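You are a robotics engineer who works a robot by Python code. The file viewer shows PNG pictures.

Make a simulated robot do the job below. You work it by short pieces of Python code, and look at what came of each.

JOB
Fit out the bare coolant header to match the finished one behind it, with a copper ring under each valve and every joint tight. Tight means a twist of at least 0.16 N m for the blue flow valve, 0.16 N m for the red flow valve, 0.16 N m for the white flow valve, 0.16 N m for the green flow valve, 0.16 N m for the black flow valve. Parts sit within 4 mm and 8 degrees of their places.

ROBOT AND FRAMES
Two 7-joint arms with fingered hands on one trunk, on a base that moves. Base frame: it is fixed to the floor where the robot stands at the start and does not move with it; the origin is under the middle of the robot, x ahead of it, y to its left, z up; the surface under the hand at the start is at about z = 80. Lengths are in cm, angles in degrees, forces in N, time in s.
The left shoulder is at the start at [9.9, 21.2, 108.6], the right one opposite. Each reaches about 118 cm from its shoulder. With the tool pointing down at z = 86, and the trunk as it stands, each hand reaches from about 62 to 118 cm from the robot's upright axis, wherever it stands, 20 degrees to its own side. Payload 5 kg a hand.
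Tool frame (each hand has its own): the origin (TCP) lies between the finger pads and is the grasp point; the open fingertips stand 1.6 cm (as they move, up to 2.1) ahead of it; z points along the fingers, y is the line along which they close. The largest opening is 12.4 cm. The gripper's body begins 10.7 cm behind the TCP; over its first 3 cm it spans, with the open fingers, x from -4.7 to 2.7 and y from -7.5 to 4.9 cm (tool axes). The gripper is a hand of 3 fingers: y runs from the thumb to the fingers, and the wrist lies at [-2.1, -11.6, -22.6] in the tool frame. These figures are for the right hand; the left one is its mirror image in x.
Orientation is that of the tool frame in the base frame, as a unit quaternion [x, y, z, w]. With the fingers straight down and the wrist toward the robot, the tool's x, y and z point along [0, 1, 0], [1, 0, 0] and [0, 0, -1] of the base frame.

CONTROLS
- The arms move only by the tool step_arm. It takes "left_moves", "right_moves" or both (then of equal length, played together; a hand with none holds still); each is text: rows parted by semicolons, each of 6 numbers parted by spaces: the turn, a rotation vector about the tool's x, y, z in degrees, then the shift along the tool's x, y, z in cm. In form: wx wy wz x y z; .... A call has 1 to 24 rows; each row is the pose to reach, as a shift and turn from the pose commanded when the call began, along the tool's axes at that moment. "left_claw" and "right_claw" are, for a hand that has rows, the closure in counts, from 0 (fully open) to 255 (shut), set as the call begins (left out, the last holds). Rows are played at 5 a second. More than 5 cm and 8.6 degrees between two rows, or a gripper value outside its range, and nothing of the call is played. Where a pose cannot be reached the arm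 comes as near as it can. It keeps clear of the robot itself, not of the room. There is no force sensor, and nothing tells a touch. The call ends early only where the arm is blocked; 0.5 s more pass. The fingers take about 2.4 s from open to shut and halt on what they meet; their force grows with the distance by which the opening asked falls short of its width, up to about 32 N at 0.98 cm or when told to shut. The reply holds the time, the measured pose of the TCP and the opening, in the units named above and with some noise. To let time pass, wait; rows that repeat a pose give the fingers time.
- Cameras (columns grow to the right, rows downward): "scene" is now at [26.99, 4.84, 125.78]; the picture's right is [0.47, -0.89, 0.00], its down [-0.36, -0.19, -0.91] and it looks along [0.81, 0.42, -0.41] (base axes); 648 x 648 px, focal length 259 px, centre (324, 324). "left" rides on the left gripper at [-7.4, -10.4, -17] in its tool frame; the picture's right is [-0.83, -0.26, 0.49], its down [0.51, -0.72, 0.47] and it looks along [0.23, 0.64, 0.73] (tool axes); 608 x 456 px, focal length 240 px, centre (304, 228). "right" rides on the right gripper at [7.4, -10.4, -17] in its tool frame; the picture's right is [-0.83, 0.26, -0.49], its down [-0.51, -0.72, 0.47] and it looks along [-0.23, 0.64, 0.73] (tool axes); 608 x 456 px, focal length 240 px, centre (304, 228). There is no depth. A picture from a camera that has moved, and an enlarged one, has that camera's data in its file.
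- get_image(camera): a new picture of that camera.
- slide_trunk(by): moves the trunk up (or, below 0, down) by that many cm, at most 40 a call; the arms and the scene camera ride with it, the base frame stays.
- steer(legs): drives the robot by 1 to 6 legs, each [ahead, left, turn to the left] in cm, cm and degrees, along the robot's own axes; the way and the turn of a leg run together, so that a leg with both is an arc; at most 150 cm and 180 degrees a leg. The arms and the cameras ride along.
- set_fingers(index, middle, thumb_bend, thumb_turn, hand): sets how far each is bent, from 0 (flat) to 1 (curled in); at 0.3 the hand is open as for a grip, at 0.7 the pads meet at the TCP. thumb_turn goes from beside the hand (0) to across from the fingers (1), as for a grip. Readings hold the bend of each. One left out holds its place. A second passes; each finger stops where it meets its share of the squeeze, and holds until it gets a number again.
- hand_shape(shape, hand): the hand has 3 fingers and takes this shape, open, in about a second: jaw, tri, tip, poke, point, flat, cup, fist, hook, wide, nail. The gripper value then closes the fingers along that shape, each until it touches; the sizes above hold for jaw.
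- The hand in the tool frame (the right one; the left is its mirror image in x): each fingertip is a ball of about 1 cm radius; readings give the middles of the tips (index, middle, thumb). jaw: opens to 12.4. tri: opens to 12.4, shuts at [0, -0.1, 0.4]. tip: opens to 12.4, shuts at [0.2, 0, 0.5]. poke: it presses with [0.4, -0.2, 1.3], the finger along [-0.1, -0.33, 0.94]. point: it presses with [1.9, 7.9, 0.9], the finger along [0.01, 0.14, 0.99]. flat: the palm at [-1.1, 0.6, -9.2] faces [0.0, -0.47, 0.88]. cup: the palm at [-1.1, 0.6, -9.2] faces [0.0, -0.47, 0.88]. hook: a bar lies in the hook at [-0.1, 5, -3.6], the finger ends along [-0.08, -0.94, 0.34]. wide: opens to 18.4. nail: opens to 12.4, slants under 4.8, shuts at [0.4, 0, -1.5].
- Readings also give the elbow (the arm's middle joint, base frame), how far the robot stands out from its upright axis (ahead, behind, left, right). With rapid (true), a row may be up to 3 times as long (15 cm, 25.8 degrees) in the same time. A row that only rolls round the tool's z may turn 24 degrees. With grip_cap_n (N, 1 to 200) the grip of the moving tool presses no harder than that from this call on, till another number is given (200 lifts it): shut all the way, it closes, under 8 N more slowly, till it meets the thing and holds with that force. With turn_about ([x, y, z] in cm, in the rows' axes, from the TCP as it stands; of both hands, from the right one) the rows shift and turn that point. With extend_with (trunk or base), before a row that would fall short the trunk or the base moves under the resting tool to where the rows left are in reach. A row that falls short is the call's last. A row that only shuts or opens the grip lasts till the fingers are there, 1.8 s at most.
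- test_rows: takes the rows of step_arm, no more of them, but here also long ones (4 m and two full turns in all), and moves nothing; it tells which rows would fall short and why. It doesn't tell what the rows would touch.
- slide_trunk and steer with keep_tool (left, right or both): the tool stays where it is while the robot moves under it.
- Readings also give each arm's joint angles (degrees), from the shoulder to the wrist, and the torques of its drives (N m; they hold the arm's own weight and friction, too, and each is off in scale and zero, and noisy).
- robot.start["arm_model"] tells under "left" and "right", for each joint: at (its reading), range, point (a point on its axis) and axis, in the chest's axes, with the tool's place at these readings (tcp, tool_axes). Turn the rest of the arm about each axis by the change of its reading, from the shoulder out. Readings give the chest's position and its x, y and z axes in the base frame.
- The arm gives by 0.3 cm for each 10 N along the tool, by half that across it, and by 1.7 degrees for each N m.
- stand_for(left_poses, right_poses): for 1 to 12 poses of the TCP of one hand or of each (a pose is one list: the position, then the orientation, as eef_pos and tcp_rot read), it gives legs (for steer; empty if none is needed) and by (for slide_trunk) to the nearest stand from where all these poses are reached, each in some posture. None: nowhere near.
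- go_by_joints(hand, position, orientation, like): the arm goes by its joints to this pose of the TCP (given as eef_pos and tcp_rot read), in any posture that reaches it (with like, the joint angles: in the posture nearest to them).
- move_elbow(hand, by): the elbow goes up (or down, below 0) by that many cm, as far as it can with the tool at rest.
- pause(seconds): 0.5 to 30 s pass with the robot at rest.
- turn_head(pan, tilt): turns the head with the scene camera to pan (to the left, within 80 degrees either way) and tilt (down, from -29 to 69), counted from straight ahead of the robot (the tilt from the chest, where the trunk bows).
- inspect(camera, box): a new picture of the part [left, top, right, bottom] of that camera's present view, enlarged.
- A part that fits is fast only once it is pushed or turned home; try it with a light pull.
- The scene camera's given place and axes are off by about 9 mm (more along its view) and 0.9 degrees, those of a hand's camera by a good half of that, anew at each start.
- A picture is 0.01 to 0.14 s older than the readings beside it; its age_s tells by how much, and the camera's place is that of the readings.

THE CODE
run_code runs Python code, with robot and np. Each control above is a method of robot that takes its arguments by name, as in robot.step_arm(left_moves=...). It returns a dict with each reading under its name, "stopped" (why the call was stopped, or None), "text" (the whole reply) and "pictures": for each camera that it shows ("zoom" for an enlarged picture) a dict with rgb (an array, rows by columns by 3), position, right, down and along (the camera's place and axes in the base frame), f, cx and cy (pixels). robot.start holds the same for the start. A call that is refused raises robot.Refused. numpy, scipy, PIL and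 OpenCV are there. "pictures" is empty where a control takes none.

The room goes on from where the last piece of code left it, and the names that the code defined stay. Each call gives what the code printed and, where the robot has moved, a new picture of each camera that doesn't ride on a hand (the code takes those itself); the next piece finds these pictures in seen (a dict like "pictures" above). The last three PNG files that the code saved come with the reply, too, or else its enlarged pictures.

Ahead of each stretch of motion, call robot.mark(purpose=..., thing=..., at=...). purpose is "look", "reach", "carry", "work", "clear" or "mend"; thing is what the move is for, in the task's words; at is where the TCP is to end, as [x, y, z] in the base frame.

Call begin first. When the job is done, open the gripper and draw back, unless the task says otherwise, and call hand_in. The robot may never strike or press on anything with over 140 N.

Request:
begin()

```text
The code runs in /workdir/runs/start0.
t: 0.0
left_eef_pos: [50.96, 57.52, 105.16]
left_tcp_rot: [0.707, 0.707, 0.0, 0.0]
left_grip_width: 12.38
left_shape: jaw
left_bend: [0.3, 0.3, 0.3, 0.97]
left_fingertips: [[-0.89, 7.07, 0.42], [1.64, 7.11, 0.49], [0.01, -7.2, 0.17]]
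left_joint angles: [29.1, 70.3, 51.9, 120.4, 80.8, -102.3, 14.6]
left_joint torques: [13.49, 36.41, 11.91, 2.43, -0.74, 0.76, -0.22]
left_elbow: [10.11, 67.15, 94.85]
right_eef_pos: [75.69, 7.66, 105.47]
right_tcp_rot: [0.707, 0.707, 0.0, 0.0]
right_grip_width: 12.36
right_shape: jaw
right_bend: [0.3, 0.3, 0.3, 0.97]
right_fingertips: [[0.91, 7.19, 0.39], [-1.63, 7.2, 0.5], [-0.01, -7.22, 0.22]]
right_joint angles: [115.0, 13.2, -51.7, 102.1, 44.1, -115.2, 61.5]
right_joint torques: [47.63, -2.15, 9.16, 1.63, -0.69, 0.54, -0.18]
right_elbow: [56.6, -29.24, 101.41]
trunk travel left (down, up): [-27.5, 28.8]
robot x, y, heading: [-0.01, -0.11, 0.0]
stands out: [85.3, 29.7, 75.1, 37.6]
chest position: [8.23, 0.07, 109.77]
chest axes: [[0.8074, 0.0, -0.59], [0.0, 1.0, 0.0], [0.59, 0.0, 0.8074]]
head pan, tilt: [27.7, 24.3]
at 0 s; pictures: scene
```

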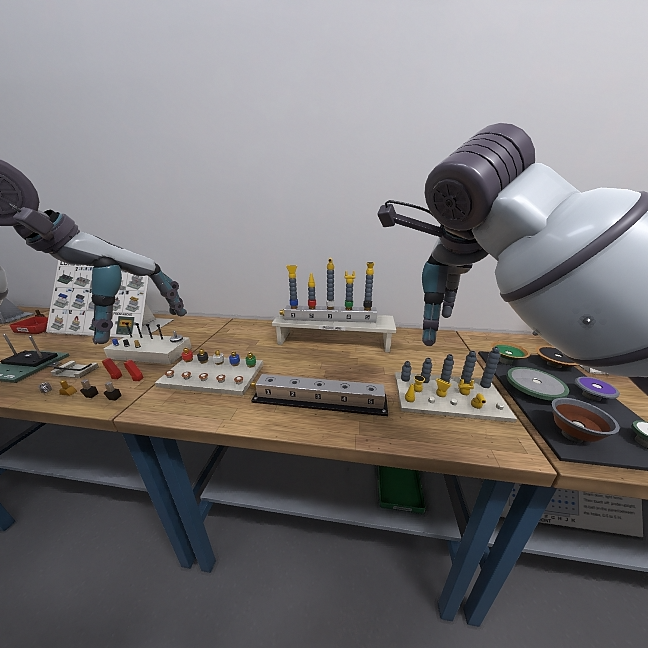

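```python
from PIL import Image
import json
def save(p,name):
    Image.fromarray(p['rgb']).save(name)
print(robot.start.keys())
print(robot.start['arm_model'])
r1=robot.inspect(camera='scene',box=[265,245,405,360])
print(r1['text']); 
z=r1['pictures']['zoom']; print({k:v for k,v in z.items() if k!='rgb'}, z['rgb'].shape)
save(z,'a.png')
r2=robot.inspect(camera='scene',box=[150,320,270,410]); save(r2['pictures']['zoom'],'b.png')
r3=robot.inspect(camera='scene',box=[390,330,520,430]); save(r3['pictures']['zoom'],'c.png')
```

```text
dict_keys(['stopped', 'text', 't', 'left_eef_pos', 'left_tcp_rot', 'left_grip_width', 'left_shape', 'left_bend', 'left_fingertips', 'left_joint angles', 'left_joint torques', 'left_elbow', 'right_eef_pos', 'right_tcp_rot', 'right_grip_width', 'right_shape', 'right_bend', 'right_fingertips', 'right_joint angles', 'right_joint torques', 'right_elbow', 'trunk travel left (down, up)', 'robot x, y, heading', 'stands out', 'chest position', 'chest axes', 'head pan, tilt', 'pictures', 'arm_model'])
{'left': {'at': [29.1, 70.32, 51.95, 120.37, 80.8, -102.25, 14.65], 'range': [[-66.0, 170.0], [-23.0, 147.0], [-147.0, 147.0], [2.0, 144.0], [-164.0, 164.0], [-115.0, 115.0], [-172.0, 172.0]], 'point': [[2.0, 12.8, 0.0], [2.0, 21.17, 0.0], [4.35, 34.69, -4.22], [10.48, 67.17, -10.68], [12.31, 67.08, 3.79], [14.43, 59.65, 32.81], [19.69, 59.65, 31.21]], 'axis': [[0.0, -1.0, 0.0], [0.8738, 0.0, 0.4863], [-0.1638, -0.9416, 0.2943], [0.9703, -0.2076, -0.1241], [-0.0707, 0.2472, -0.9664], [-0.0732, -0.9675, -0.2421], [-0.9571, 0.0, 0.2896]], 'slides': [False, False, False, False, False, False, False], 'tcp': [37.09, 57.52, 21.43], 'tool_axes': [[0.0, 1.0, 0.0], [0.8073, 0.0, 0.5901], [0.5901, 0.0, -0.8073]]}, 'right': {'at': [115.04, 13.24, -51.74, 102.11, 44.09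, -115.16, 61.51], 'range': [[-66.0, 170.0], [-23.0, 147.0], [-147.0, 147.0], [2.0, 144.0], [-164.0, 164.0], [-115.0, 115.0], [-172.0, 172.0]], 'point': [[2.0, -12.79, 0.0], [2.0, -21.17, 0.0], [14.66, -24.46, 5.91], [43.83, -29.38, 22.0], [42.87, -18.37, 31.51], [34.41, 5.51, 47.62], [39.67, 5.51, 46.02]], 'axis': [[0.0, -1.0, 0.0], [0.4233, 0.0, -0.906], [0.8819, -0.229, 0.412], [-0.4608, -0.6027, 0.6514], [-0.282, 0.7954, 0.5365], [0.2546, -0.4771, 0.8412], [0.9571, 0.0, -0.2896]], 'slides': [False, False, False, False, False, False, False], 'tcp': [57.06, 7.65, 36.24], 'tool_axes': [[0.0, 1.0, 0.0002], [0.8073, -0.0001, 0.5901], [0.5901, 0.0002, -0.8073]]}}
4.63 times; it has an f, cx and cy of its own
{'position': array([ 26.99,   4.84, 125.78]), 'right': array([ 0.4654, -0.8851,  0.    ]), 'down': array([-0.3643, -0.1916, -0.9114]), 'along': array([ 0.8066,  0.4242, -0.4116]), 'f': 1198.9, 'cx': 273.1, 'cy': 423.5, 'age_s': 0.047} (648, 648, 3)
at 0 s; pictures: a.png, b.png, c.png
```

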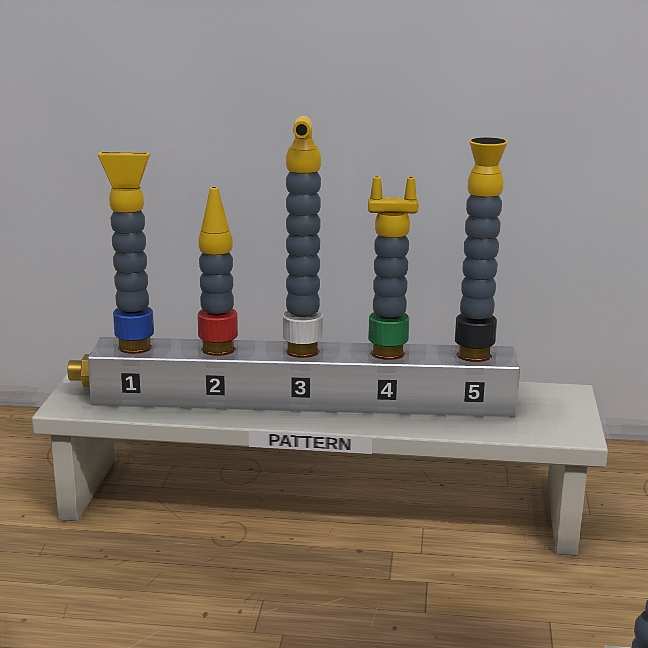

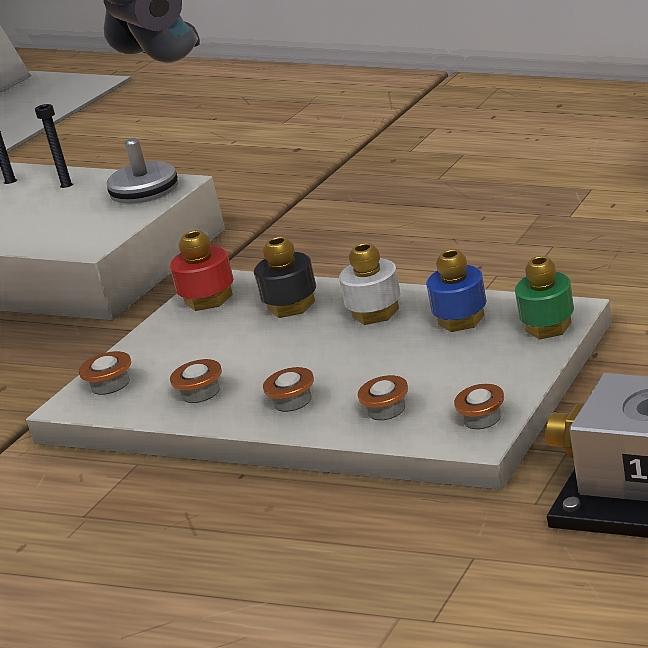

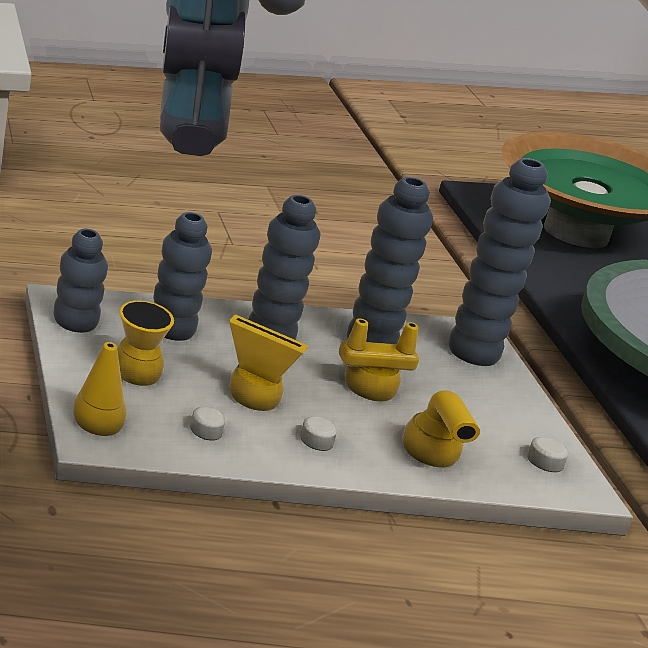

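```python
r=robot.inspect(camera='scene',box=[245,330,395,440]); save(r['pictures']['zoom'],'a.png')
r=robot.get_image(camera='left'); L0=r['pictures']['left']; save(L0,'b.png')
r=robot.get_image(camera='right'); R0=r['pictures']['right']; save(R0,'c.png')
print({k:v for k,v in L0.items() if k!='rgb'})
print({k:v for k,v in R0.items() if k!='rgb'})
```

```text
{'position': array([ 40.68,  50.23, 122.29]), 'right': array([-0.262 , -0.8303, -0.4918]), 'down': array([-0.722 ,  0.5068, -0.471 ]), 'along': array([ 0.6403,  0.2317, -0.7324]), 'f': 239.8, 'cx': 304.0, 'cy': 228.0, 'age_s': 0.032}
{'position': array([ 65.3 ,  14.96, 122.53]), 'right': array([ 0.2611, -0.8303,  0.4923]), 'down': array([-0.7218, -0.5066, -0.4716]), 'along': array([ 0.641 , -0.2321, -0.7316]), 'f': 239.8, 'cx': 304.0, 'cy': 228.0, 'age_s': 0.031}
at 0 s; pictures: a.png, b.png, c.png
```

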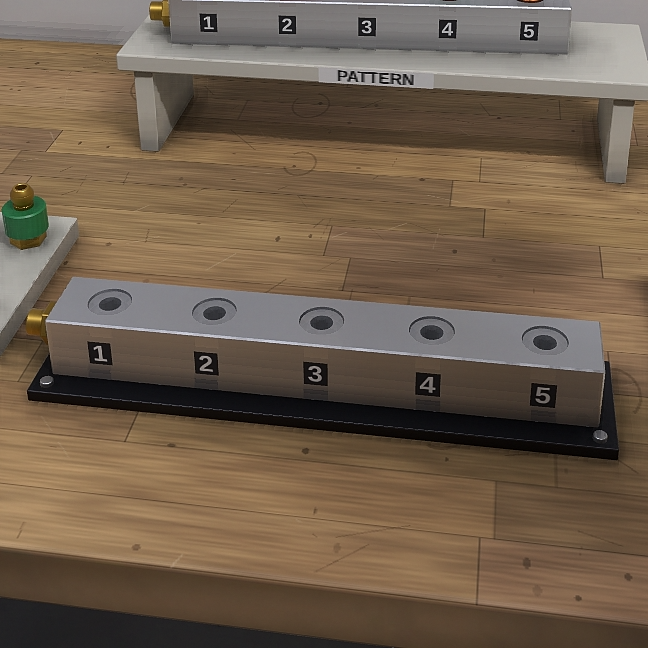

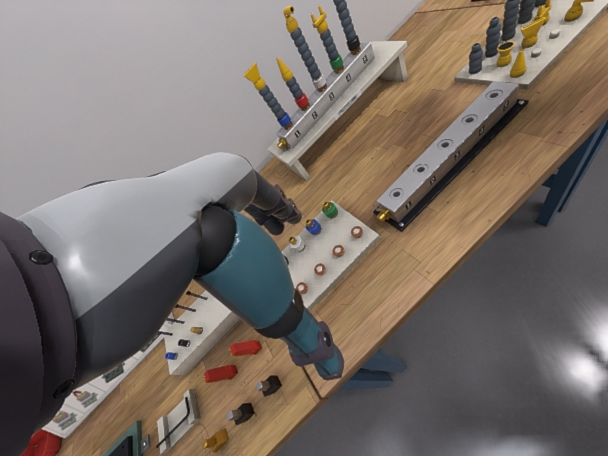

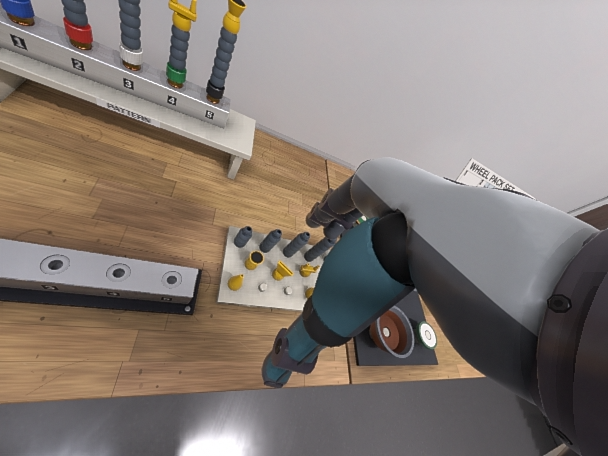

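```python
import cv2, pickle
from scipy.spatial.transform import Rotation as Rot
P={}
def zoom(cam,box,name):
    r=robot.inspect(camera=cam,box=[int(b) for b in box]); z=r['pictures']['zoom']; P[name]=z; save(z,name+'.png'); return z
def shot(cam,name):
    r=robot.get_image(camera=cam); z=r['pictures'][cam]; P[name]=z; save(z,name+'.png'); return z
def ray(p,u,v):
    if isinstance(p,str): p=P[p]
    d=p['along']+p['right']*(u-p['cx'])/p['f']+p['down']*(v-p['cy'])/p['f']
    return np.array(p['position'],float), d/np.linalg.norm(d)
def onz(p,u,v,z):
    o,d=ray(p,u,v); return o+d*(z-o[2])/d[2]
def proj(p,X):
    if isinstance(p,str): p=P[p]
    d=np.array(X,float)-p['position']; a=d@p['along']
    return np.array([p['cx']+p['f']*(d@p['right'])/a, p['cy']+p['f']*(d@p['down'])/a]).T
def tri(*obs):
    A=np.zeros((3,3));b=np.zeros(3);rs=[]
    for o_ in obs:
        o,d=ray(*o_);M=np.eye(3)-np.outer(d,d);A+=M;b+=M@o;rs.append((o,M))
    X=np.linalg.solve(A,b)
    return X,[round(float(np.linalg.norm(M@(X-o))),2) for o,M in rs]
zoom('scene',[280,252,335,325],'pa1')
zoom('scene',[322,252,380,325],'pa2')
zoom('right',[0,0,260,130],'pa3')
```

```text
at 0 s; pictures: pa1.png, pa2.png, pa3.png
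```

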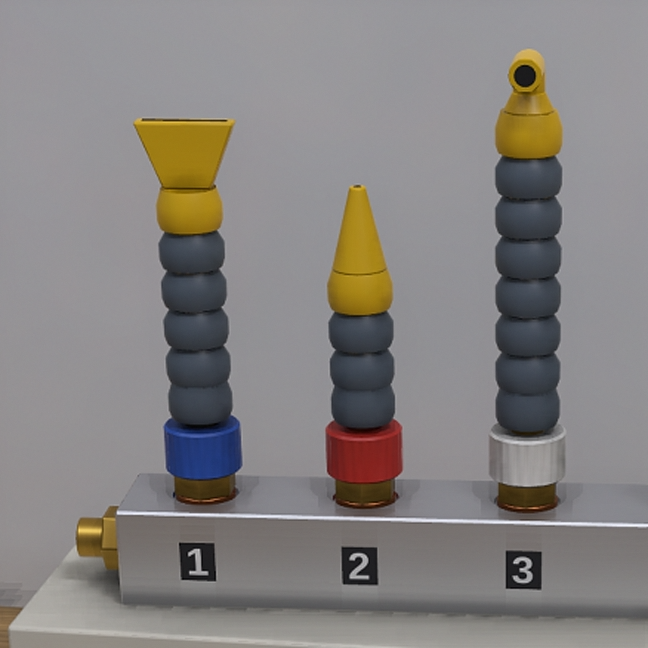

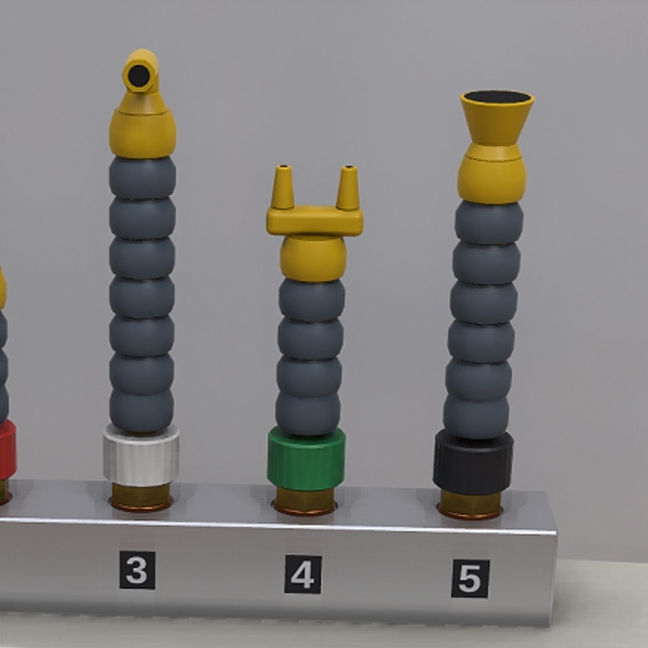

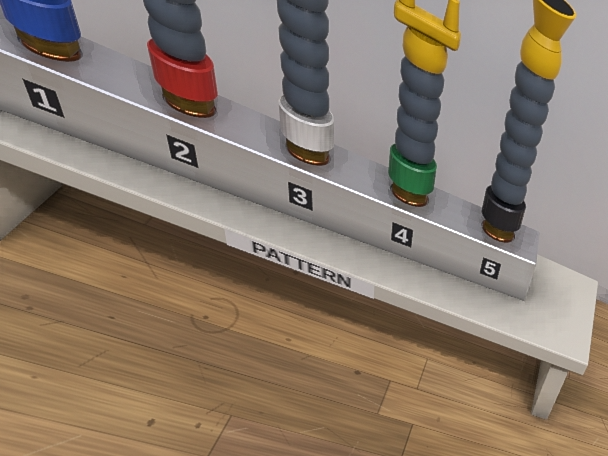

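```python
zoom('scene',[250,365,390,425],'hs')
zoom('left',[370,70,540,240],'hl')
zoom('right',[0,210,210,330],'hr')
for n in ['hs','hl','hr']: print(n,P[n]['f'],P[n]['cx'],P[n]['cy'],P[n]['rgb'].shape)
```

```text
hs 1198.9 342.5 -4.6 (648, 648, 3)
hl 643.1 -101.0 423.8 (456, 608, 3)
hr 694.1 880.2 106.4 (456, 608, 3)
at 0 s; pictures: hs.png, hl.png, hr.png
```

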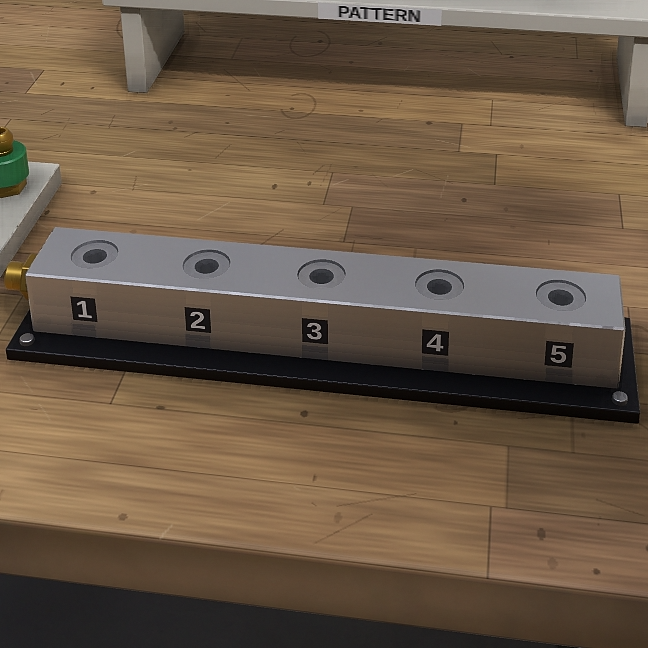

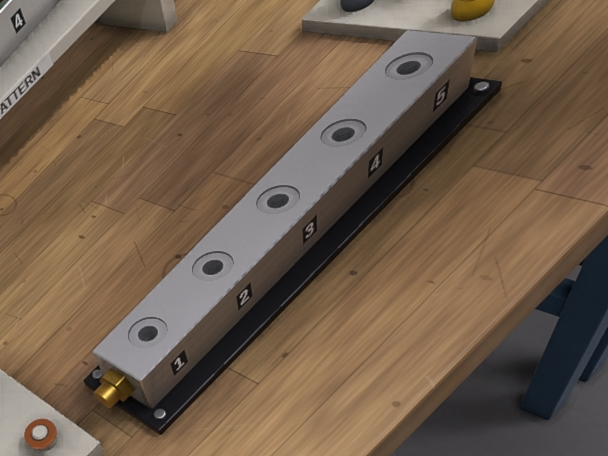

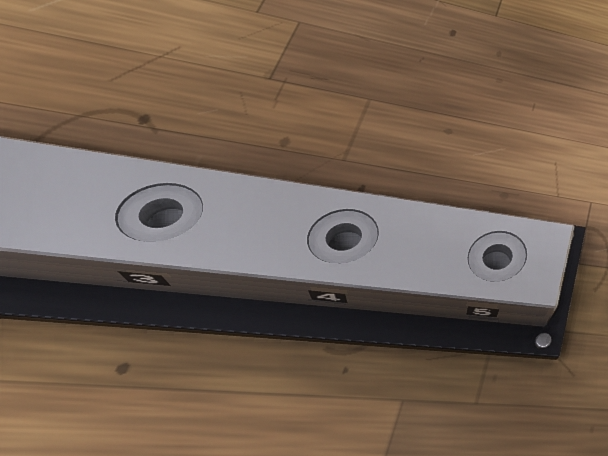

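```python
np.set_printoptions(precision=2,suppress=True,linewidth=150)
hs=[(94.5,254),(206.5,264),(321.5,274),(439.5,284.5),(561,295)]
hl=[(148,331.5),(213,266),(278,199.5),(343.5,133),(409.5,66)]
hr=[None,None,(159,212),(343,236),(497.5,256)]
for i in range(5):
    obs=[('hs',)+hs[i],('hl',)+hl[i]]
    print(i,tri(*obs))
    if hr[i]:
        print('   sr',tri(obs[0],('hr',)+hr[i]),' lr',tri(obs[1],('hr',)+hr[i]),' all',tri(*obs,('hr',)+hr[i]))
print(tri(('hs',620,397),('hl',482,86.5),('hr',543.5,340)))
print(tri(('hs',26.5,339),('hl',160,413)))
zoom('left',[270,190,390,310],'tl')
zoom('scene',[155,340,265,400],'ts')
```

```text
0 (array([69.29, 42.99, 84.67]), [0.29, 0.29])
1 (array([71.47, 36.96, 84.57]), [0.35, 0.35])
2 (array([73.67, 30.9 , 84.51]), [0.39, 0.39])
   sr (array([72.53, 30.19, 86.03]), [0.13, 0.13])  lr (array([72.95, 31.07, 84.55]), [0.17, 0.17])  all (array([73.1 , 30.87, 84.87]), [0.57, 0.37, 0.35])
3 (array([75.83, 24.81, 84.47]), [0.43, 0.43])
   sr (array([74.58, 24.34, 86.06]), [0.21, 0.21])  lr (array([75.06, 25.06, 84.51]), [0.15, 0.15])  all (array([75.21, 24.87, 84.85]), [0.62, 0.4, 0.36])
4 (array([77.98, 18.69, 84.46]), [0.47, 0.47])
   sr (array([76.64, 18.5 , 86.07]), [0.31, 0.31])  lr (array([77.17, 19.04, 84.5 ]), [0.13, 0.13])  all (array([77.32, 18.85, 84.85]), [0.69, 0.41, 0.37])
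(array([75.64, 14.84, 81.02]), [0.68, 0.4, 0.37])
(array([65.44, 45.06, 80.81]), [0.22, 0.22])
at 0 s; pictures: tl.png, ts.png
```

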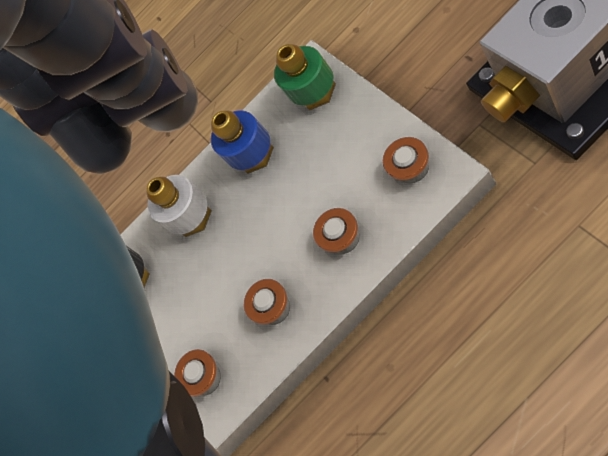

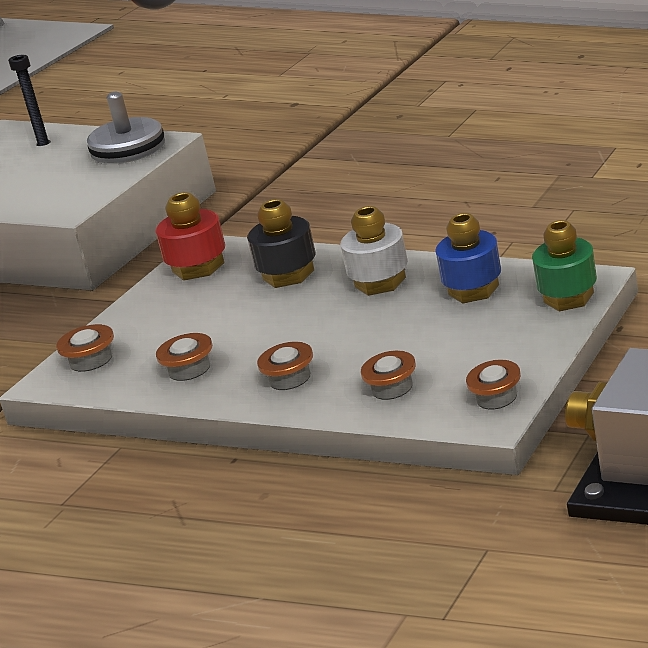

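```python
zoom('right',[205,215,345,320],'ur')
zoom('left',[450,0,608,100],'ul')
zoom('scene',[392,335,522,425],'us')
```

```text
at 0 s; pictures: ur.png, ul.png, us.png
```

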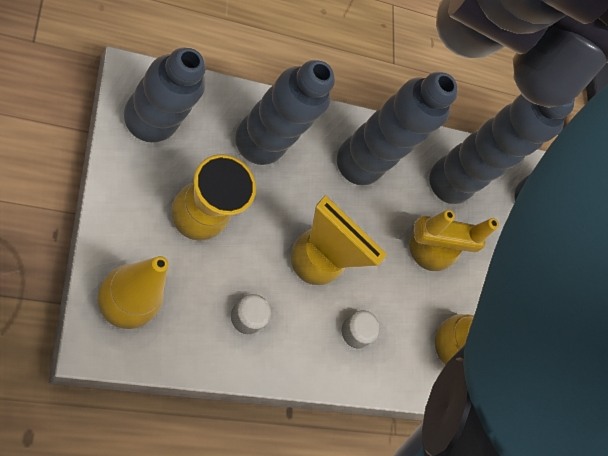

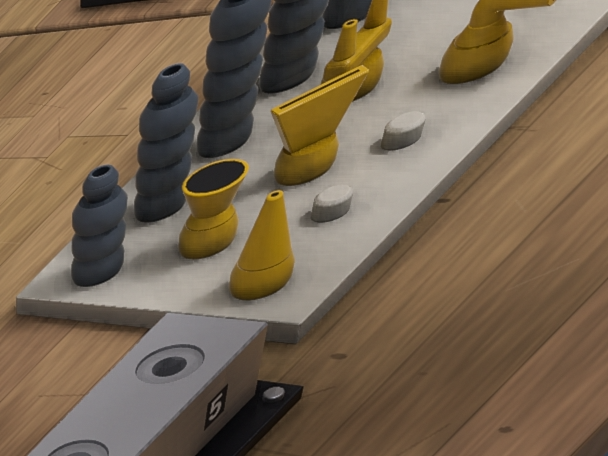

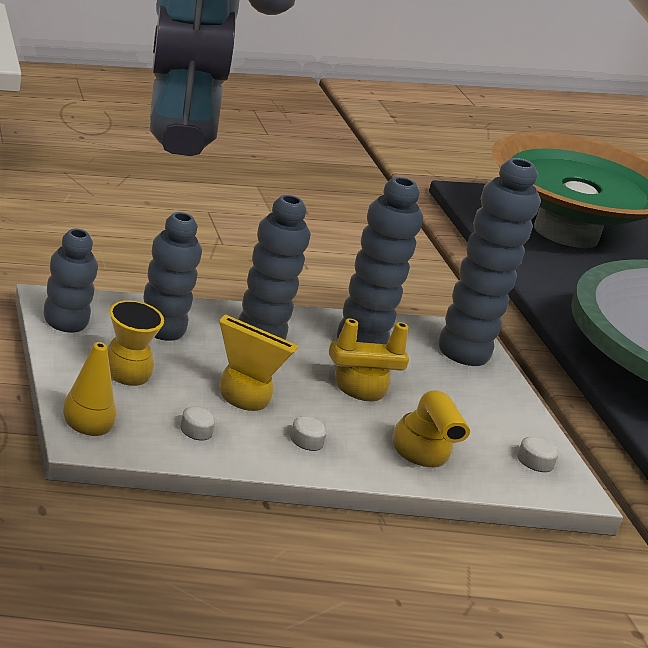

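```python
r=robot.get_image(camera='left'); print(r.keys()); print(r['text'])
for i in range(5):
    r=robot.get_image(camera='left'); p=r['pictures']['left']; print(p['position'],np.round(p['along']*1000), r.get('left_eef_pos'), r.get('left_joint torques'))
for i in range(3):
    r=robot.get_image(camera='scene'); p=r['pictures']['scene']; print(p['position'],np.round(p['along']*1000))
AM=robot.start['arm_model']
def fk(hand,q,chest_p,chest_R,full=False):
    m=AM[hand]; R=np.eye(3); t=np.zeros(3); pts=[];axs=[]
    for i in range(7):
        a=np.array(m['axis'][i]); a=a/np.linalg.norm(a); p=np.array(m['point'][i])
        pts.append(chest_R@(R@p+t)+chest_p); axs.append(chest_R@(R@a))
        Ri=Rot.from_rotvec(a*np.radians(q[i]-m['at'][i])).as_matrix()
        t=t+R@(p-Ri@p); R=R@Ri
    tcp=chest_R@(R@np.array(m['tcp'])+t)+chest_p
    TR=chest_R@R@np.array(m['tool_axes']).T
    return (tcp,TR,np.array(pts),np.array(axs)) if full else (tcp,TR)
S=robot.start
cp=np.array(S['chest position']); cR=np.array(S['chest axes']).T
for h in ['left','right']:
    print(fk(h,S[h+'_joint angles'],cp,cR,True))
```

```text
dict_keys(['stopped', 'text', 'taken', 'pictures'])
taken
[ 40.68  50.23 122.29] [ 640.  232. -732.] None None
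[ 40.68  50.23 122.29] [ 640.  232. -732.] None None
[ 40.68  50.23 122.29] [ 640.  232. -732.] None None
[ 40.68  50.23 122.29] [ 640.  232. -732.] None None
[ 40.68  50.23 122.29] [ 640.  232. -732.] None None
[ 26.99   4.84 125.78] [ 807.  424. -412.]
[ 26.99   4.84 125.78] [ 807.  424. -412.]
[ 26.99   4.84 125.78] [ 807.  424. -412.]
(array([ 50.8 ,  57.57, 105.13]), array([[ 0.,  1., -0.],
       [ 1., -0.,  0.],
       [ 0., -0., -1.]]), array([[  9.84,  12.87, 108.59],
       [  9.84,  21.24, 108.59],
       [  9.25,  34.76, 103.79],
       [ 10.39,  67.23,  94.95],
       [ 20.41,  67.14, 105.54],
       [ 39.26,  59.7 , 127.71],
       [ 42.55,  59.7 , 123.31]]), array([[ 0.  , -1.  ,  0.  ],
       [ 0.99,  0.  , -0.12],
       [ 0.04, -0.94,  0.33],
       [ 0.71, -0.21, -0.67],
       [-0.63,  0.25, -0.74],
       [-0.2 , -0.97, -0.15],
       [-0.6 ,  0.  ,  0.8 ]]))
(array([ 75.66,   7.74, 105.34]), array([[-0.,  1., -0.],
       [ 1.,  0.,  0.],
       [ 0., -0., -1.]]), array([[  9.84, -12.72, 108.59],
       [  9.84, -21.1 , 108.59],
       [ 23.55, -24.38, 105.88],
       [ 56.6 , -29.28, 101.64],
       [ 61.44, -18.27, 109.89],
       [ 64.11,   5.59, 127.91],
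       [ 67.41,   5.6 , 123.51]]), array([[ 0.  , -1.  ,  0.  ],
       [-0.19,  0.  , -0.98],
       [ 0.96, -0.23, -0.19],
       [ 0.01, -0.6 ,  0.8 ],
       [ 0.09,  0.79,  0.6 ],
       [ 0.7 , -0.48,  0.53],
       [ 0.6 ,  0.  , -0.8 ]]))
at 0 s; pictures: none, as the robot has not moved
```

```python
from scipy.optimize import least_squares
def Rdown(psi):
    c,s=np.cos(np.radians(psi)),np.sin(np.radians(psi))
    return np.array([[-s,c,0],[c,s,0],[0,0,-1.]]).T
def ik(hand,p,R,q0,cp,cR,margin=3):
    rg=np.array(AM[hand]['range']); lo=rg[:,0]+margin; hi=rg[:,1]-margin
    q0=np.clip(q0,lo+1e-3,hi-1e-3)
    def f(q):
        t,TR=fk(hand,q,cp,cR)
        return np.r_[t-p,Rot.from_matrix(TR@R.T).as_rotvec()*30,(q-q0)*0.001]
    s=least_squares(f,q0,bounds=(lo,hi),max_nfev=40)
    return s.x,np.linalg.norm(s.fun[:6])
import time
t0=time.time()
for hand,p in [('left',[68.8,43.2,88]),('left',[77.2,19,88]),('right',[68.8,43.2,88])]:
    q=np.array(S[hand+'_joint angles'])
    q00,e=ik(hand,np.array(p),Rdown(0 if hand=='left' else 40),q,cp,cR)
    print(hand,p,q00,e)
    for sg in (1,-1):
        q=q00
        for k in range(1,10):
            psi=(0 if hand=='left' else 40)+sg*k*20
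            q,e=ik(hand,np.array(p),Rdown(psi),q,cp,cR)
            print('  ',psi,np.round(q),round(e,2))
            if e>0.5: break
print(time.time()-t0)
```

```text
left [68.8, 43.2, 88] [ -6.4  100.51  40.37 118.69  70.39 -55.12  44.56] 0.0006592530781148951
   20 [ -8. 104.  41. 121.  62. -66.  71.] 0.0
   40 [-10. 110.  42. 121.  61. -77.  94.] 0.0
   60 [-13. 117.  43. 119.  66. -87. 113.] 0.0
   80 [-15. 122.  44. 114.  74. -95. 130.] 0.0
   100 [ -18.  127.   45.  108.   85. -101.  146.] 0.0
   120 [ -20.  130.   46.  101.   96. -105.  160.] 0.0
   140 [-11. 143.  25.  95. 118. -94. 169.] 0.0
   160 [-12. 144.  19.  86. 133. -94. 169.] 4.38
   -20 [ -8.  99.  42. 114.  87. -49.  13.] 0.0
   -40 [-12. 101.  46. 108. 107. -49. -20.] 0.0
   -60 [-18. 104.  50. 101. 124. -56. -48.] 0.0
   -80 [-23. 108.  54.  94. 134. -67. -71.] 0.0
   -100 [-27. 113.  56.  88. 138. -79. -89.] 0.0
   -120 [ -30.  118.   57.   84.  139.  -90. -106.] 0.0
   -140 [ -31.  123.   58.   81.  136.  -99. -121.] 0.0
   -160 [ -32.  126.   58.   81.  130. -106. -137.] 0.0
   -180 [ -31.  128.   58.   84.  122. -111. -152.] 0.0
left [77.2, 19, 88] [-28.77 129.67  61.12 114.64  64.31 -59.92  73.33] 0.0002508613228697716
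   20 [-29. 134.  61. 114.  63. -73.  94.] 0.0
   40 [-29. 140.  61. 112.  68. -84. 112.] 0.0
   60 [-31. 144.  63. 107.  74. -95. 127.] 0.0
   80 [ -43.  144.   79.  101.   75. -112.  140.] 0.67
   -20 [-30. 126.  62. 112.  73. -48.  47.] 0.0
   -40 [-34. 125.  67. 107.  91. -44.  13.] 0.0
   -60 [-41. 125.  75. 101. 109. -49. -20.] 0.0
   -80 [-46. 128.  81.  94. 121. -60. -47.] 0.0
   -100 [-49. 132.  85.  86. 127. -72. -68.] 0.0
   -120 [-50. 137.  86.  80. 130. -86. -85.] 0.0
   -140 [ -50.  142.   86.   74.  129.  -98. -102.] 0.0
   -160 [ -52.  144.   90.   74.  124. -108. -116.] 1.26
right [68.8, 43.2, 88] [118.5  -10.13 -79.03  79.17  52.75 -75.39  48.67] 0.003191466049648785
   60 [117.  -9. -76.  77.  63. -68.  24.] 0.0
   80 [115. -10. -72.  71.  75. -68.  -3.] 0.0
   100 [114. -13. -68.  62.  85. -73. -31.] 0.0
   120 [115. -19. -65.  49.  93. -83. -56.] 0.0
   140 [128. -20. -90.  41. 128. -82. -81.] 1.6
   20 [119. -14. -80.  78.  46. -86.  68.] 0.0
   0 [121. -18. -82.  73.  45. -97.  85.] 0.0
   -20 [ 129.  -20.  -90.   70.   57. -100.  107.] 1.8
3.6379144191741943
at 0 s; pictures: none, as the robot has not moved
```

```python
zoom('scene',[70,240,200,360],'f1')
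zoom('scene',[400,260,490,355],'f2')
zoom('left',[230,150,390,390],'f3')
```

```text
at 0 s; pictures: f1.png, f2.png, f3.png
```

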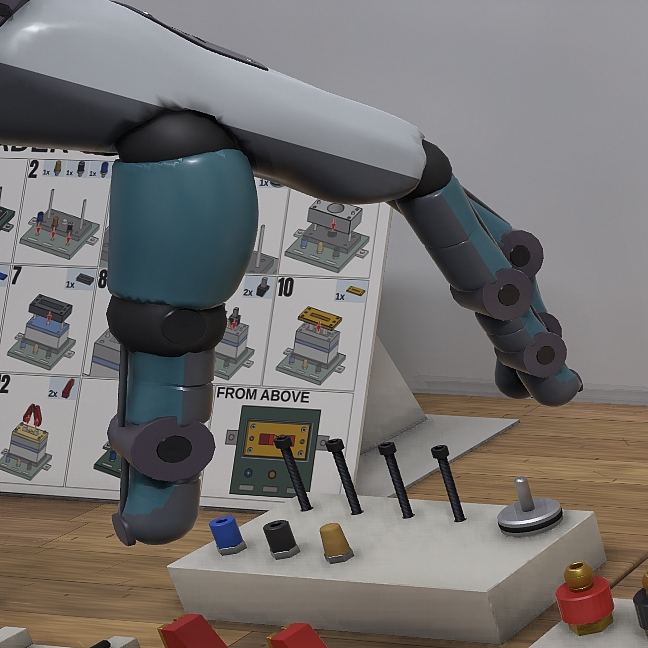

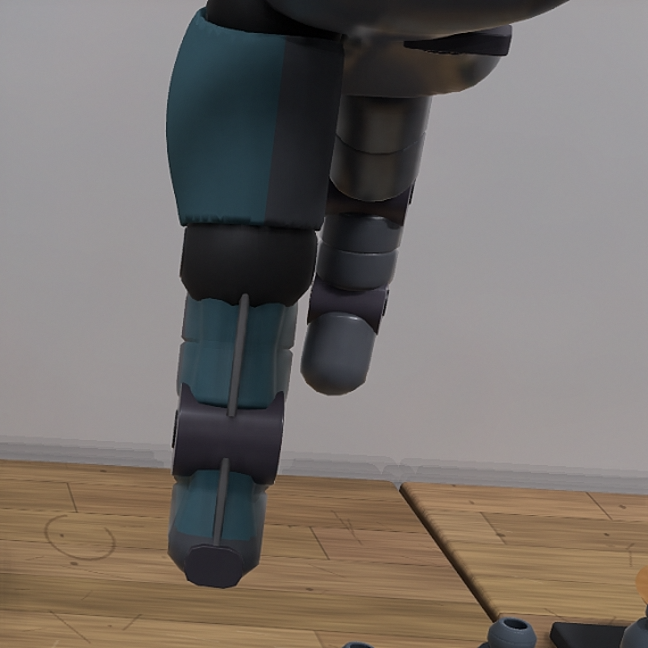

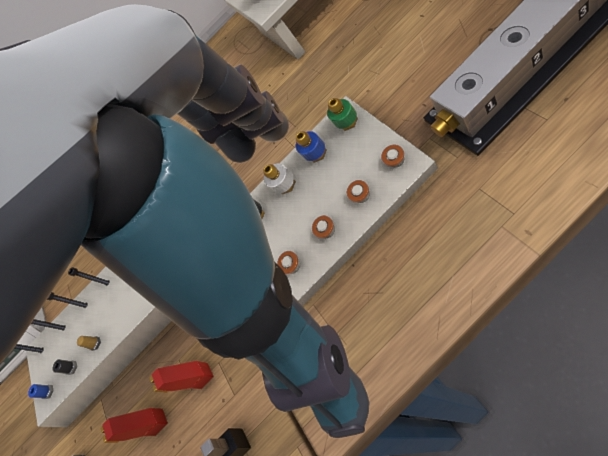

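```python
OBS=[]  # (pic, landmark, u, v, sigma_px)
CAM={}  # pic -> camera name
def add(pic,cam,d,s=1.0):
    CAM[pic]=cam
    global OBS
    OBS=[o for o in OBS if not (o[0]==pic and o[1] in d)]
    for k,(u,v) in d.items(): OBS.append((pic,k,u,v,s))
add('hs','scene',{**{f'p{i+1}':hs[i] for i in range(5)},'sR':(620,397),'sL':(26.5,339)})
add('hl','left',{**{f'p{i+1}':hl[i] for i in range(5)},'sR':(482,86.5),'sL':(160,413)})
add('hr','right',{**{f'p{i+1}':hr[i] for i in range(2,5)},'sR':(543.5,340)})
add('tl','left',{'r5':(404,156),'r4':(334,228),'r3':(263.5,299.5),'r2':(193.5,371),'green':(287,54),'blue':(222,120),'white':(156,186),'sL':(575,130)})
add('ts','scene',{'r1':(84.5,335),'r2':(183.5,344.5),'r3':(284.5,353),'r4':(387.5,362),'r5':(492.5,371.5),'red':(181,197),'black':(273,203),'white':(367,211),'blue':(461,217),'green':(559,225),'sL':(594,489)})
add('ur','right',{'h3':(189,61),'h4':(320,71),'h5':(445,83),'funnel':(225,185),'cone':(160,264),'twa':(448,216),'twb':(493,222),'g1':(254,312),'g2':(364,327)})
add('ul','left',{'h3':(102,171),'h4':(172,70),'funnel':(215,176),'cone':(275,195),'twa':(350,22),'g1':(335,195),'g2':(407,122),'p5':(170,363),'sR':(274,394)})
add('us','scene',{'h3':(77,233),'h4':(181,216),'h5':(289,200),'h6':(402,182),'h7':(520,164),'funnel':(137,315),'cone':(100,346),'twa':(353,322),'twb':(402,325),'g1':(198,416),'g2':(310,426),'g3':(540,447)})
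CORR={c:np.zeros(6) for c in ['scene','left','right']}
PCORR={}
LM={}
def posekey(pic):
    p=P[pic]; return (CAM[pic],)+tuple(np.round(p['position'],2))+tuple(np.round(p['along'],4))
def campose(p,c,pc=None):
    R=np.array([p['right'],p['down'],p['along']]).T
    u,_,vt=np.linalg.svd(R); R=u@vt
    o=np.array(p['position'])+R@c[:3]; R=R@Rot.from_rotvec(np.radians(c[3:])).as_matrix()
    if pc is not None:
        o=o+pc[:3]; R=Rot.from_rotvec(np.radians(pc[3:])).as_matrix()@R
    return o,R
def C(pic,cam=None):
    if cam: CAM[pic]=cam
    p=P[pic]; o,R=campose(p,CORR[CAM[pic]],PCORR.get(posekey(pic)))
    return dict(position=o,right=R[:,0],down=R[:,1],along=R[:,2],f=p['f'],cx=p['cx'],cy=p['cy'])
GROUPS=[['p1','p2','p3','p4','p5'],['r1','r2','r3','r4','r5'],['red','black','white','blue','green']]
LEVEL=[['sL','sR'],['g1','g2','g3']]
def BA(verbose=True,ps=(0.06,0.12)):
    global LM
    names=sorted({o[1] for o in OBS})
    cnt={n:len({posekey(o[0]) for o in OBS if o[1]==n}) for n in names}
    ingrp={n for g in GROUPS+LEVEL for n in g}
    names=[n for n in names if cnt[n]>=2 or n in ingrp]
    obs=[o for o in OBS if o[1] in names]
    keys=sorted({posekey(o[0]) for o in obs}); pics=sorted({o[0] for o in obs})
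    X0=[]
    for n in names:
        oo=[(C(o[0]),o[2],o[3]) for o in obs if o[1]==n]
        X0.append(LM[n] if n in LM else (tri(*oo)[0] if cnt[n]>=2 else onz(*oo[0],83)))
    cams=['scene','left','right']
    x0=np.r_[np.concatenate([CORR[c] for c in cams]),np.concatenate([PCORR.get(k,np.zeros(6)) for k in keys]),np.ravel(X0)]
    nk=len(keys); ix={n:i for i,n in enumerate(names)}
    byp={pic:[o for o in obs if o[0]==pic] for pic in pics}
    pk={pic:keys.index(posekey(pic)) for pic in pics}
    def f(x,det=False):
        c=x[:18].reshape(3,6); pc=x[18:18+6*nk].reshape(nk,6); X=x[18+6*nk:].reshape(-1,3); res=[];dd=[]
        for pic in pics:
            p=P[pic]; o,R=campose(p,c[cams.index(CAM[pic])],pc[pk[pic]]); oo=byp[pic]
            Y=(X[[ix[a[1]] for a in oo]]-o)@R
            uv=Y[:,:2]/Y[:,2:]*p['f']+[p['cx'],p['cy']]
            e=(uv-np.array([a[2:4] for a in oo])); res.append((e/np.array([[a[4]] for a in oo])).ravel())
            if det: dd+= [(pic,a[1],np.round(e_,1)) for a,e_ in zip(oo,e) if np.linalg.norm(e_)>2*a[4]]
        if det: return dd
        res.append(c[0]/[.5,.5,.8,.6,.6,.6]); res.append(c[1]/[.3,.3,.45,.35,.35,.35]); res.append(c[2]/[.3,.3,.45,.35,.35,.35])
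        res.append((pc/([ps[0]]*3+[ps[1]]*3)).ravel())
        for g in GROUPS:
            G=X[[ix[n] for n in g]]; res.append(((G[:-2]-2*G[1:-1]+G[2:])/0.02).ravel()); res.append([(G[0,2]-G[-1,2])/0.02])
        for g in LEVEL:
            G=X[[ix[n] for n in g if n in ix]]; res.append((G[1:,2]-G[0,2])/0.02)
        return np.concatenate(res)
    s=least_squares(f,x0,loss='soft_l1',f_scale=2)
    x=s.x
    for i,c in enumerate(cams): CORR[c]=x[6*i:6*i+6]
    for i,k in enumerate(keys): PCORR[k]=x[18+6*i:24+6*i]
    cov=np.linalg.pinv(s.jac.T@s.jac); sd=np.sqrt(np.diag(cov))
    for n in names: LM[n]=x[18+6*nk:].reshape(-1,3)[ix[n]]
    if verbose:
        print('cost',s.cost,'n',len(s.fun)-len(x))
        for i,c in enumerate(cams): print(c,CORR[c],sd[6*i:6*i+6])
        for n in names: print(n,LM[n],sd[18+6*nk:].reshape(-1,3)[ix[n]])
        print('outliers',f(x,True))
BA()
```

```text
cost 9.97336265770813 n 82
scene [-0.21  0.44  0.49 -0.28 -0.15  0.3 ] [0.31 0.38 0.42 0.35 0.27 0.18]
left [ 0.06 -0.   -0.3  -0.1   0.01 -0.09] [0.26 0.27 0.34 0.26 0.24 0.21]
right [ 0.07 -0.15  0.02 -0.04  0.22  0.07] [0.27 0.25 0.34 0.29 0.26 0.23]
black [70.17 70.22 85.55] [0.43 0.5  0.54]
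blue [73.57 60.44 85.55] [0.44 0.41 0.54]
cone [82.26 10.23 85.47] [0.47 0.35 0.51]
funnel [87.06  9.16 84.52] [0.52 0.37 0.53]
g1 [83.93  5.33 81.79] [0.5  0.4  0.56]
g2 [85.65  0.42 81.79] [0.53 0.44 0.56]
g3 [89.1  -9.39 81.79] [0.58 0.54 0.56]
green [75.27 55.55 85.55] [0.44 0.37 0.54]
h3 [90.03 13.02 86.67] [0.55 0.34 0.52]
h4 [91.81  8.17 88.18] [0.57 0.38 0.51]
h5 [93.66  3.25 89.53] [0.6  0.42 0.51]
p1 [68.9  42.95 84.49] [0.37 0.27 0.51]
p2 [71.   36.93 84.49] [0.38 0.25 0.51]
p3 [73.11 30.91 84.49] [0.39 0.25 0.51]
p4 [75.21 24.88 84.49] [0.41 0.26 0.51]
p5 [77.32 18.85 84.49] [0.43 0.29 0.51]
r1 [60.55 72.38 82.69] [0.38 0.52 0.54]
r2 [62.26 67.49 82.69] [0.38 0.47 0.54]
r3 [63.97 62.6  82.69] [0.38 0.42 0.54]
r4 [65.68 57.71 82.69] [0.38 0.37 0.54]
r5 [67.39 52.82 82.69] [0.38 0.34 0.54]
red [68.47 75.11 85.55] [0.43 0.55 0.54]
sL [65.06 45.02 80.68] [0.36 0.28 0.54]
sR [75.59 14.85 80.67] [0.42 0.31 0.54]
twa [90.96 -0.67 84.87] [0.58 0.46 0.54]
twb [91.91 -2.92 84.81] [0.59 0.48 0.54]
white [71.88 65.33 85.55] [0.43 0.45 0.54]
outliers []
at 0 s; pictures: none, as the robot has not moved
```

```python
zoom('scene',[222,345,262,390],'v1'); CAM['v1']='scene'
zoom('left',[305,195,375,250],'v2'); CAM['v2']='left'
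zoom('right',[90,245,190,300],'v3'); CAM['v3']='right'
for n in ['v1','v2','v3']: print(P[n]['f'])
```

```text
3729.9
1987.8
1457.7
at 0 s; pictures: v1.png, v2.png, v3.png
```

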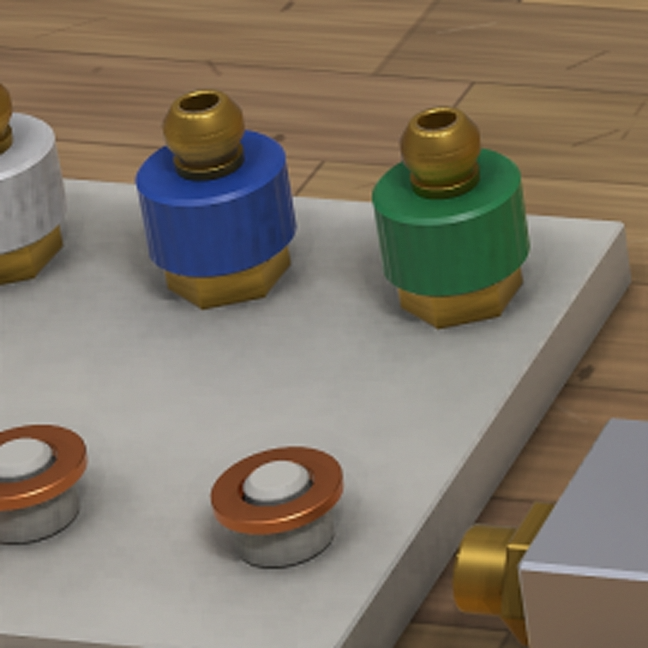

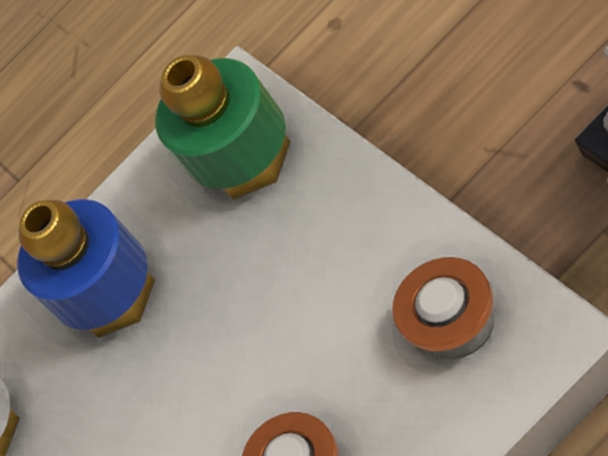

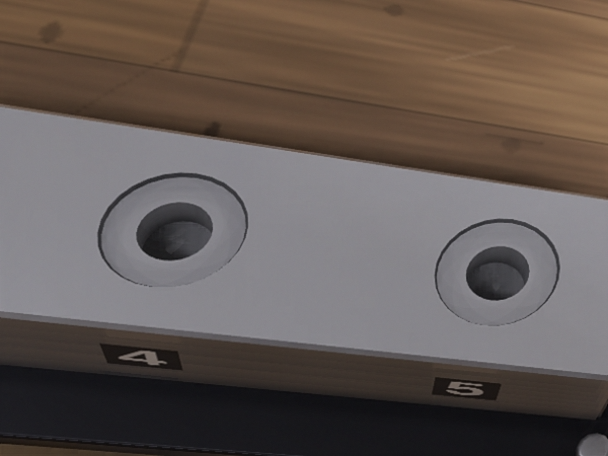

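```python
def circ(c,r,n=90,R=None):
    a=np.linspace(0,2*np.pi,n); X=np.c_[r*np.cos(a),r*np.sin(a),0*a]
    if R is not None: X=X@R.T
    return X+np.array(c)
def overlay(pic,curves,name=None,scale=1,crop=None):
    im=P[pic]['rgb'].copy()
    if scale!=1: im=cv2.resize(im,None,fx=scale,fy=scale,interpolation=cv2.INTER_CUBIC)
    c=C(pic); cols=[(255,0,0),(0,255,0),(0,255,255),(255,0,255),(255,255,0)]
    for i,X in enumerate(curves):
        uv=proj(c,np.atleast_2d(X))*scale
        for u,v in uv[::2] if len(uv)>10 else uv:
            if abs(u)<5000 and abs(v)<5000: cv2.circle(im,(int(round(u*16-8)),int(round(v*16-8))),16 if len(uv)>10 else 40,cols[i%5],-1,cv2.LINE_AA,4)
    if crop: im=im[crop[1]*scale:crop[3]*scale,crop[0]*scale:crop[2]*scale]
    Image.fromarray(im).save((name or pic+'_o')+'.png')
Z=np.array([0,0,1.])
def valve_curves(top):
    return [circ(top,0.33),circ(top-Z*1.55,1.4),circ(top-Z*3.35,1.4),circ(top-Z*0.65,0.75),circ(top-Z*4.35,1.25)]
cs=valve_curves(LM['green'])+[circ(LM['r5']-Z*0.25,1.2),circ(LM['r5']-Z*0.45,1.2),circ(LM['r5']-Z*0.25,0.65),circ(LM['r5']-Z*1.5,0.95)]
overlay('v1',cs);overlay('v2',cs)
overlay('v3',[circ(LM['p4'],1.35),circ(LM['p4']-Z*0.2,0.68),circ(LM['p5'],1.35),circ(LM['p5']-Z*0.2,0.68),circ(LM['p5']-Z*1.2,0.68)])
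```

```text
at 0 s; pictures: v1_o.png, v2_o.png, v3_o.png
```

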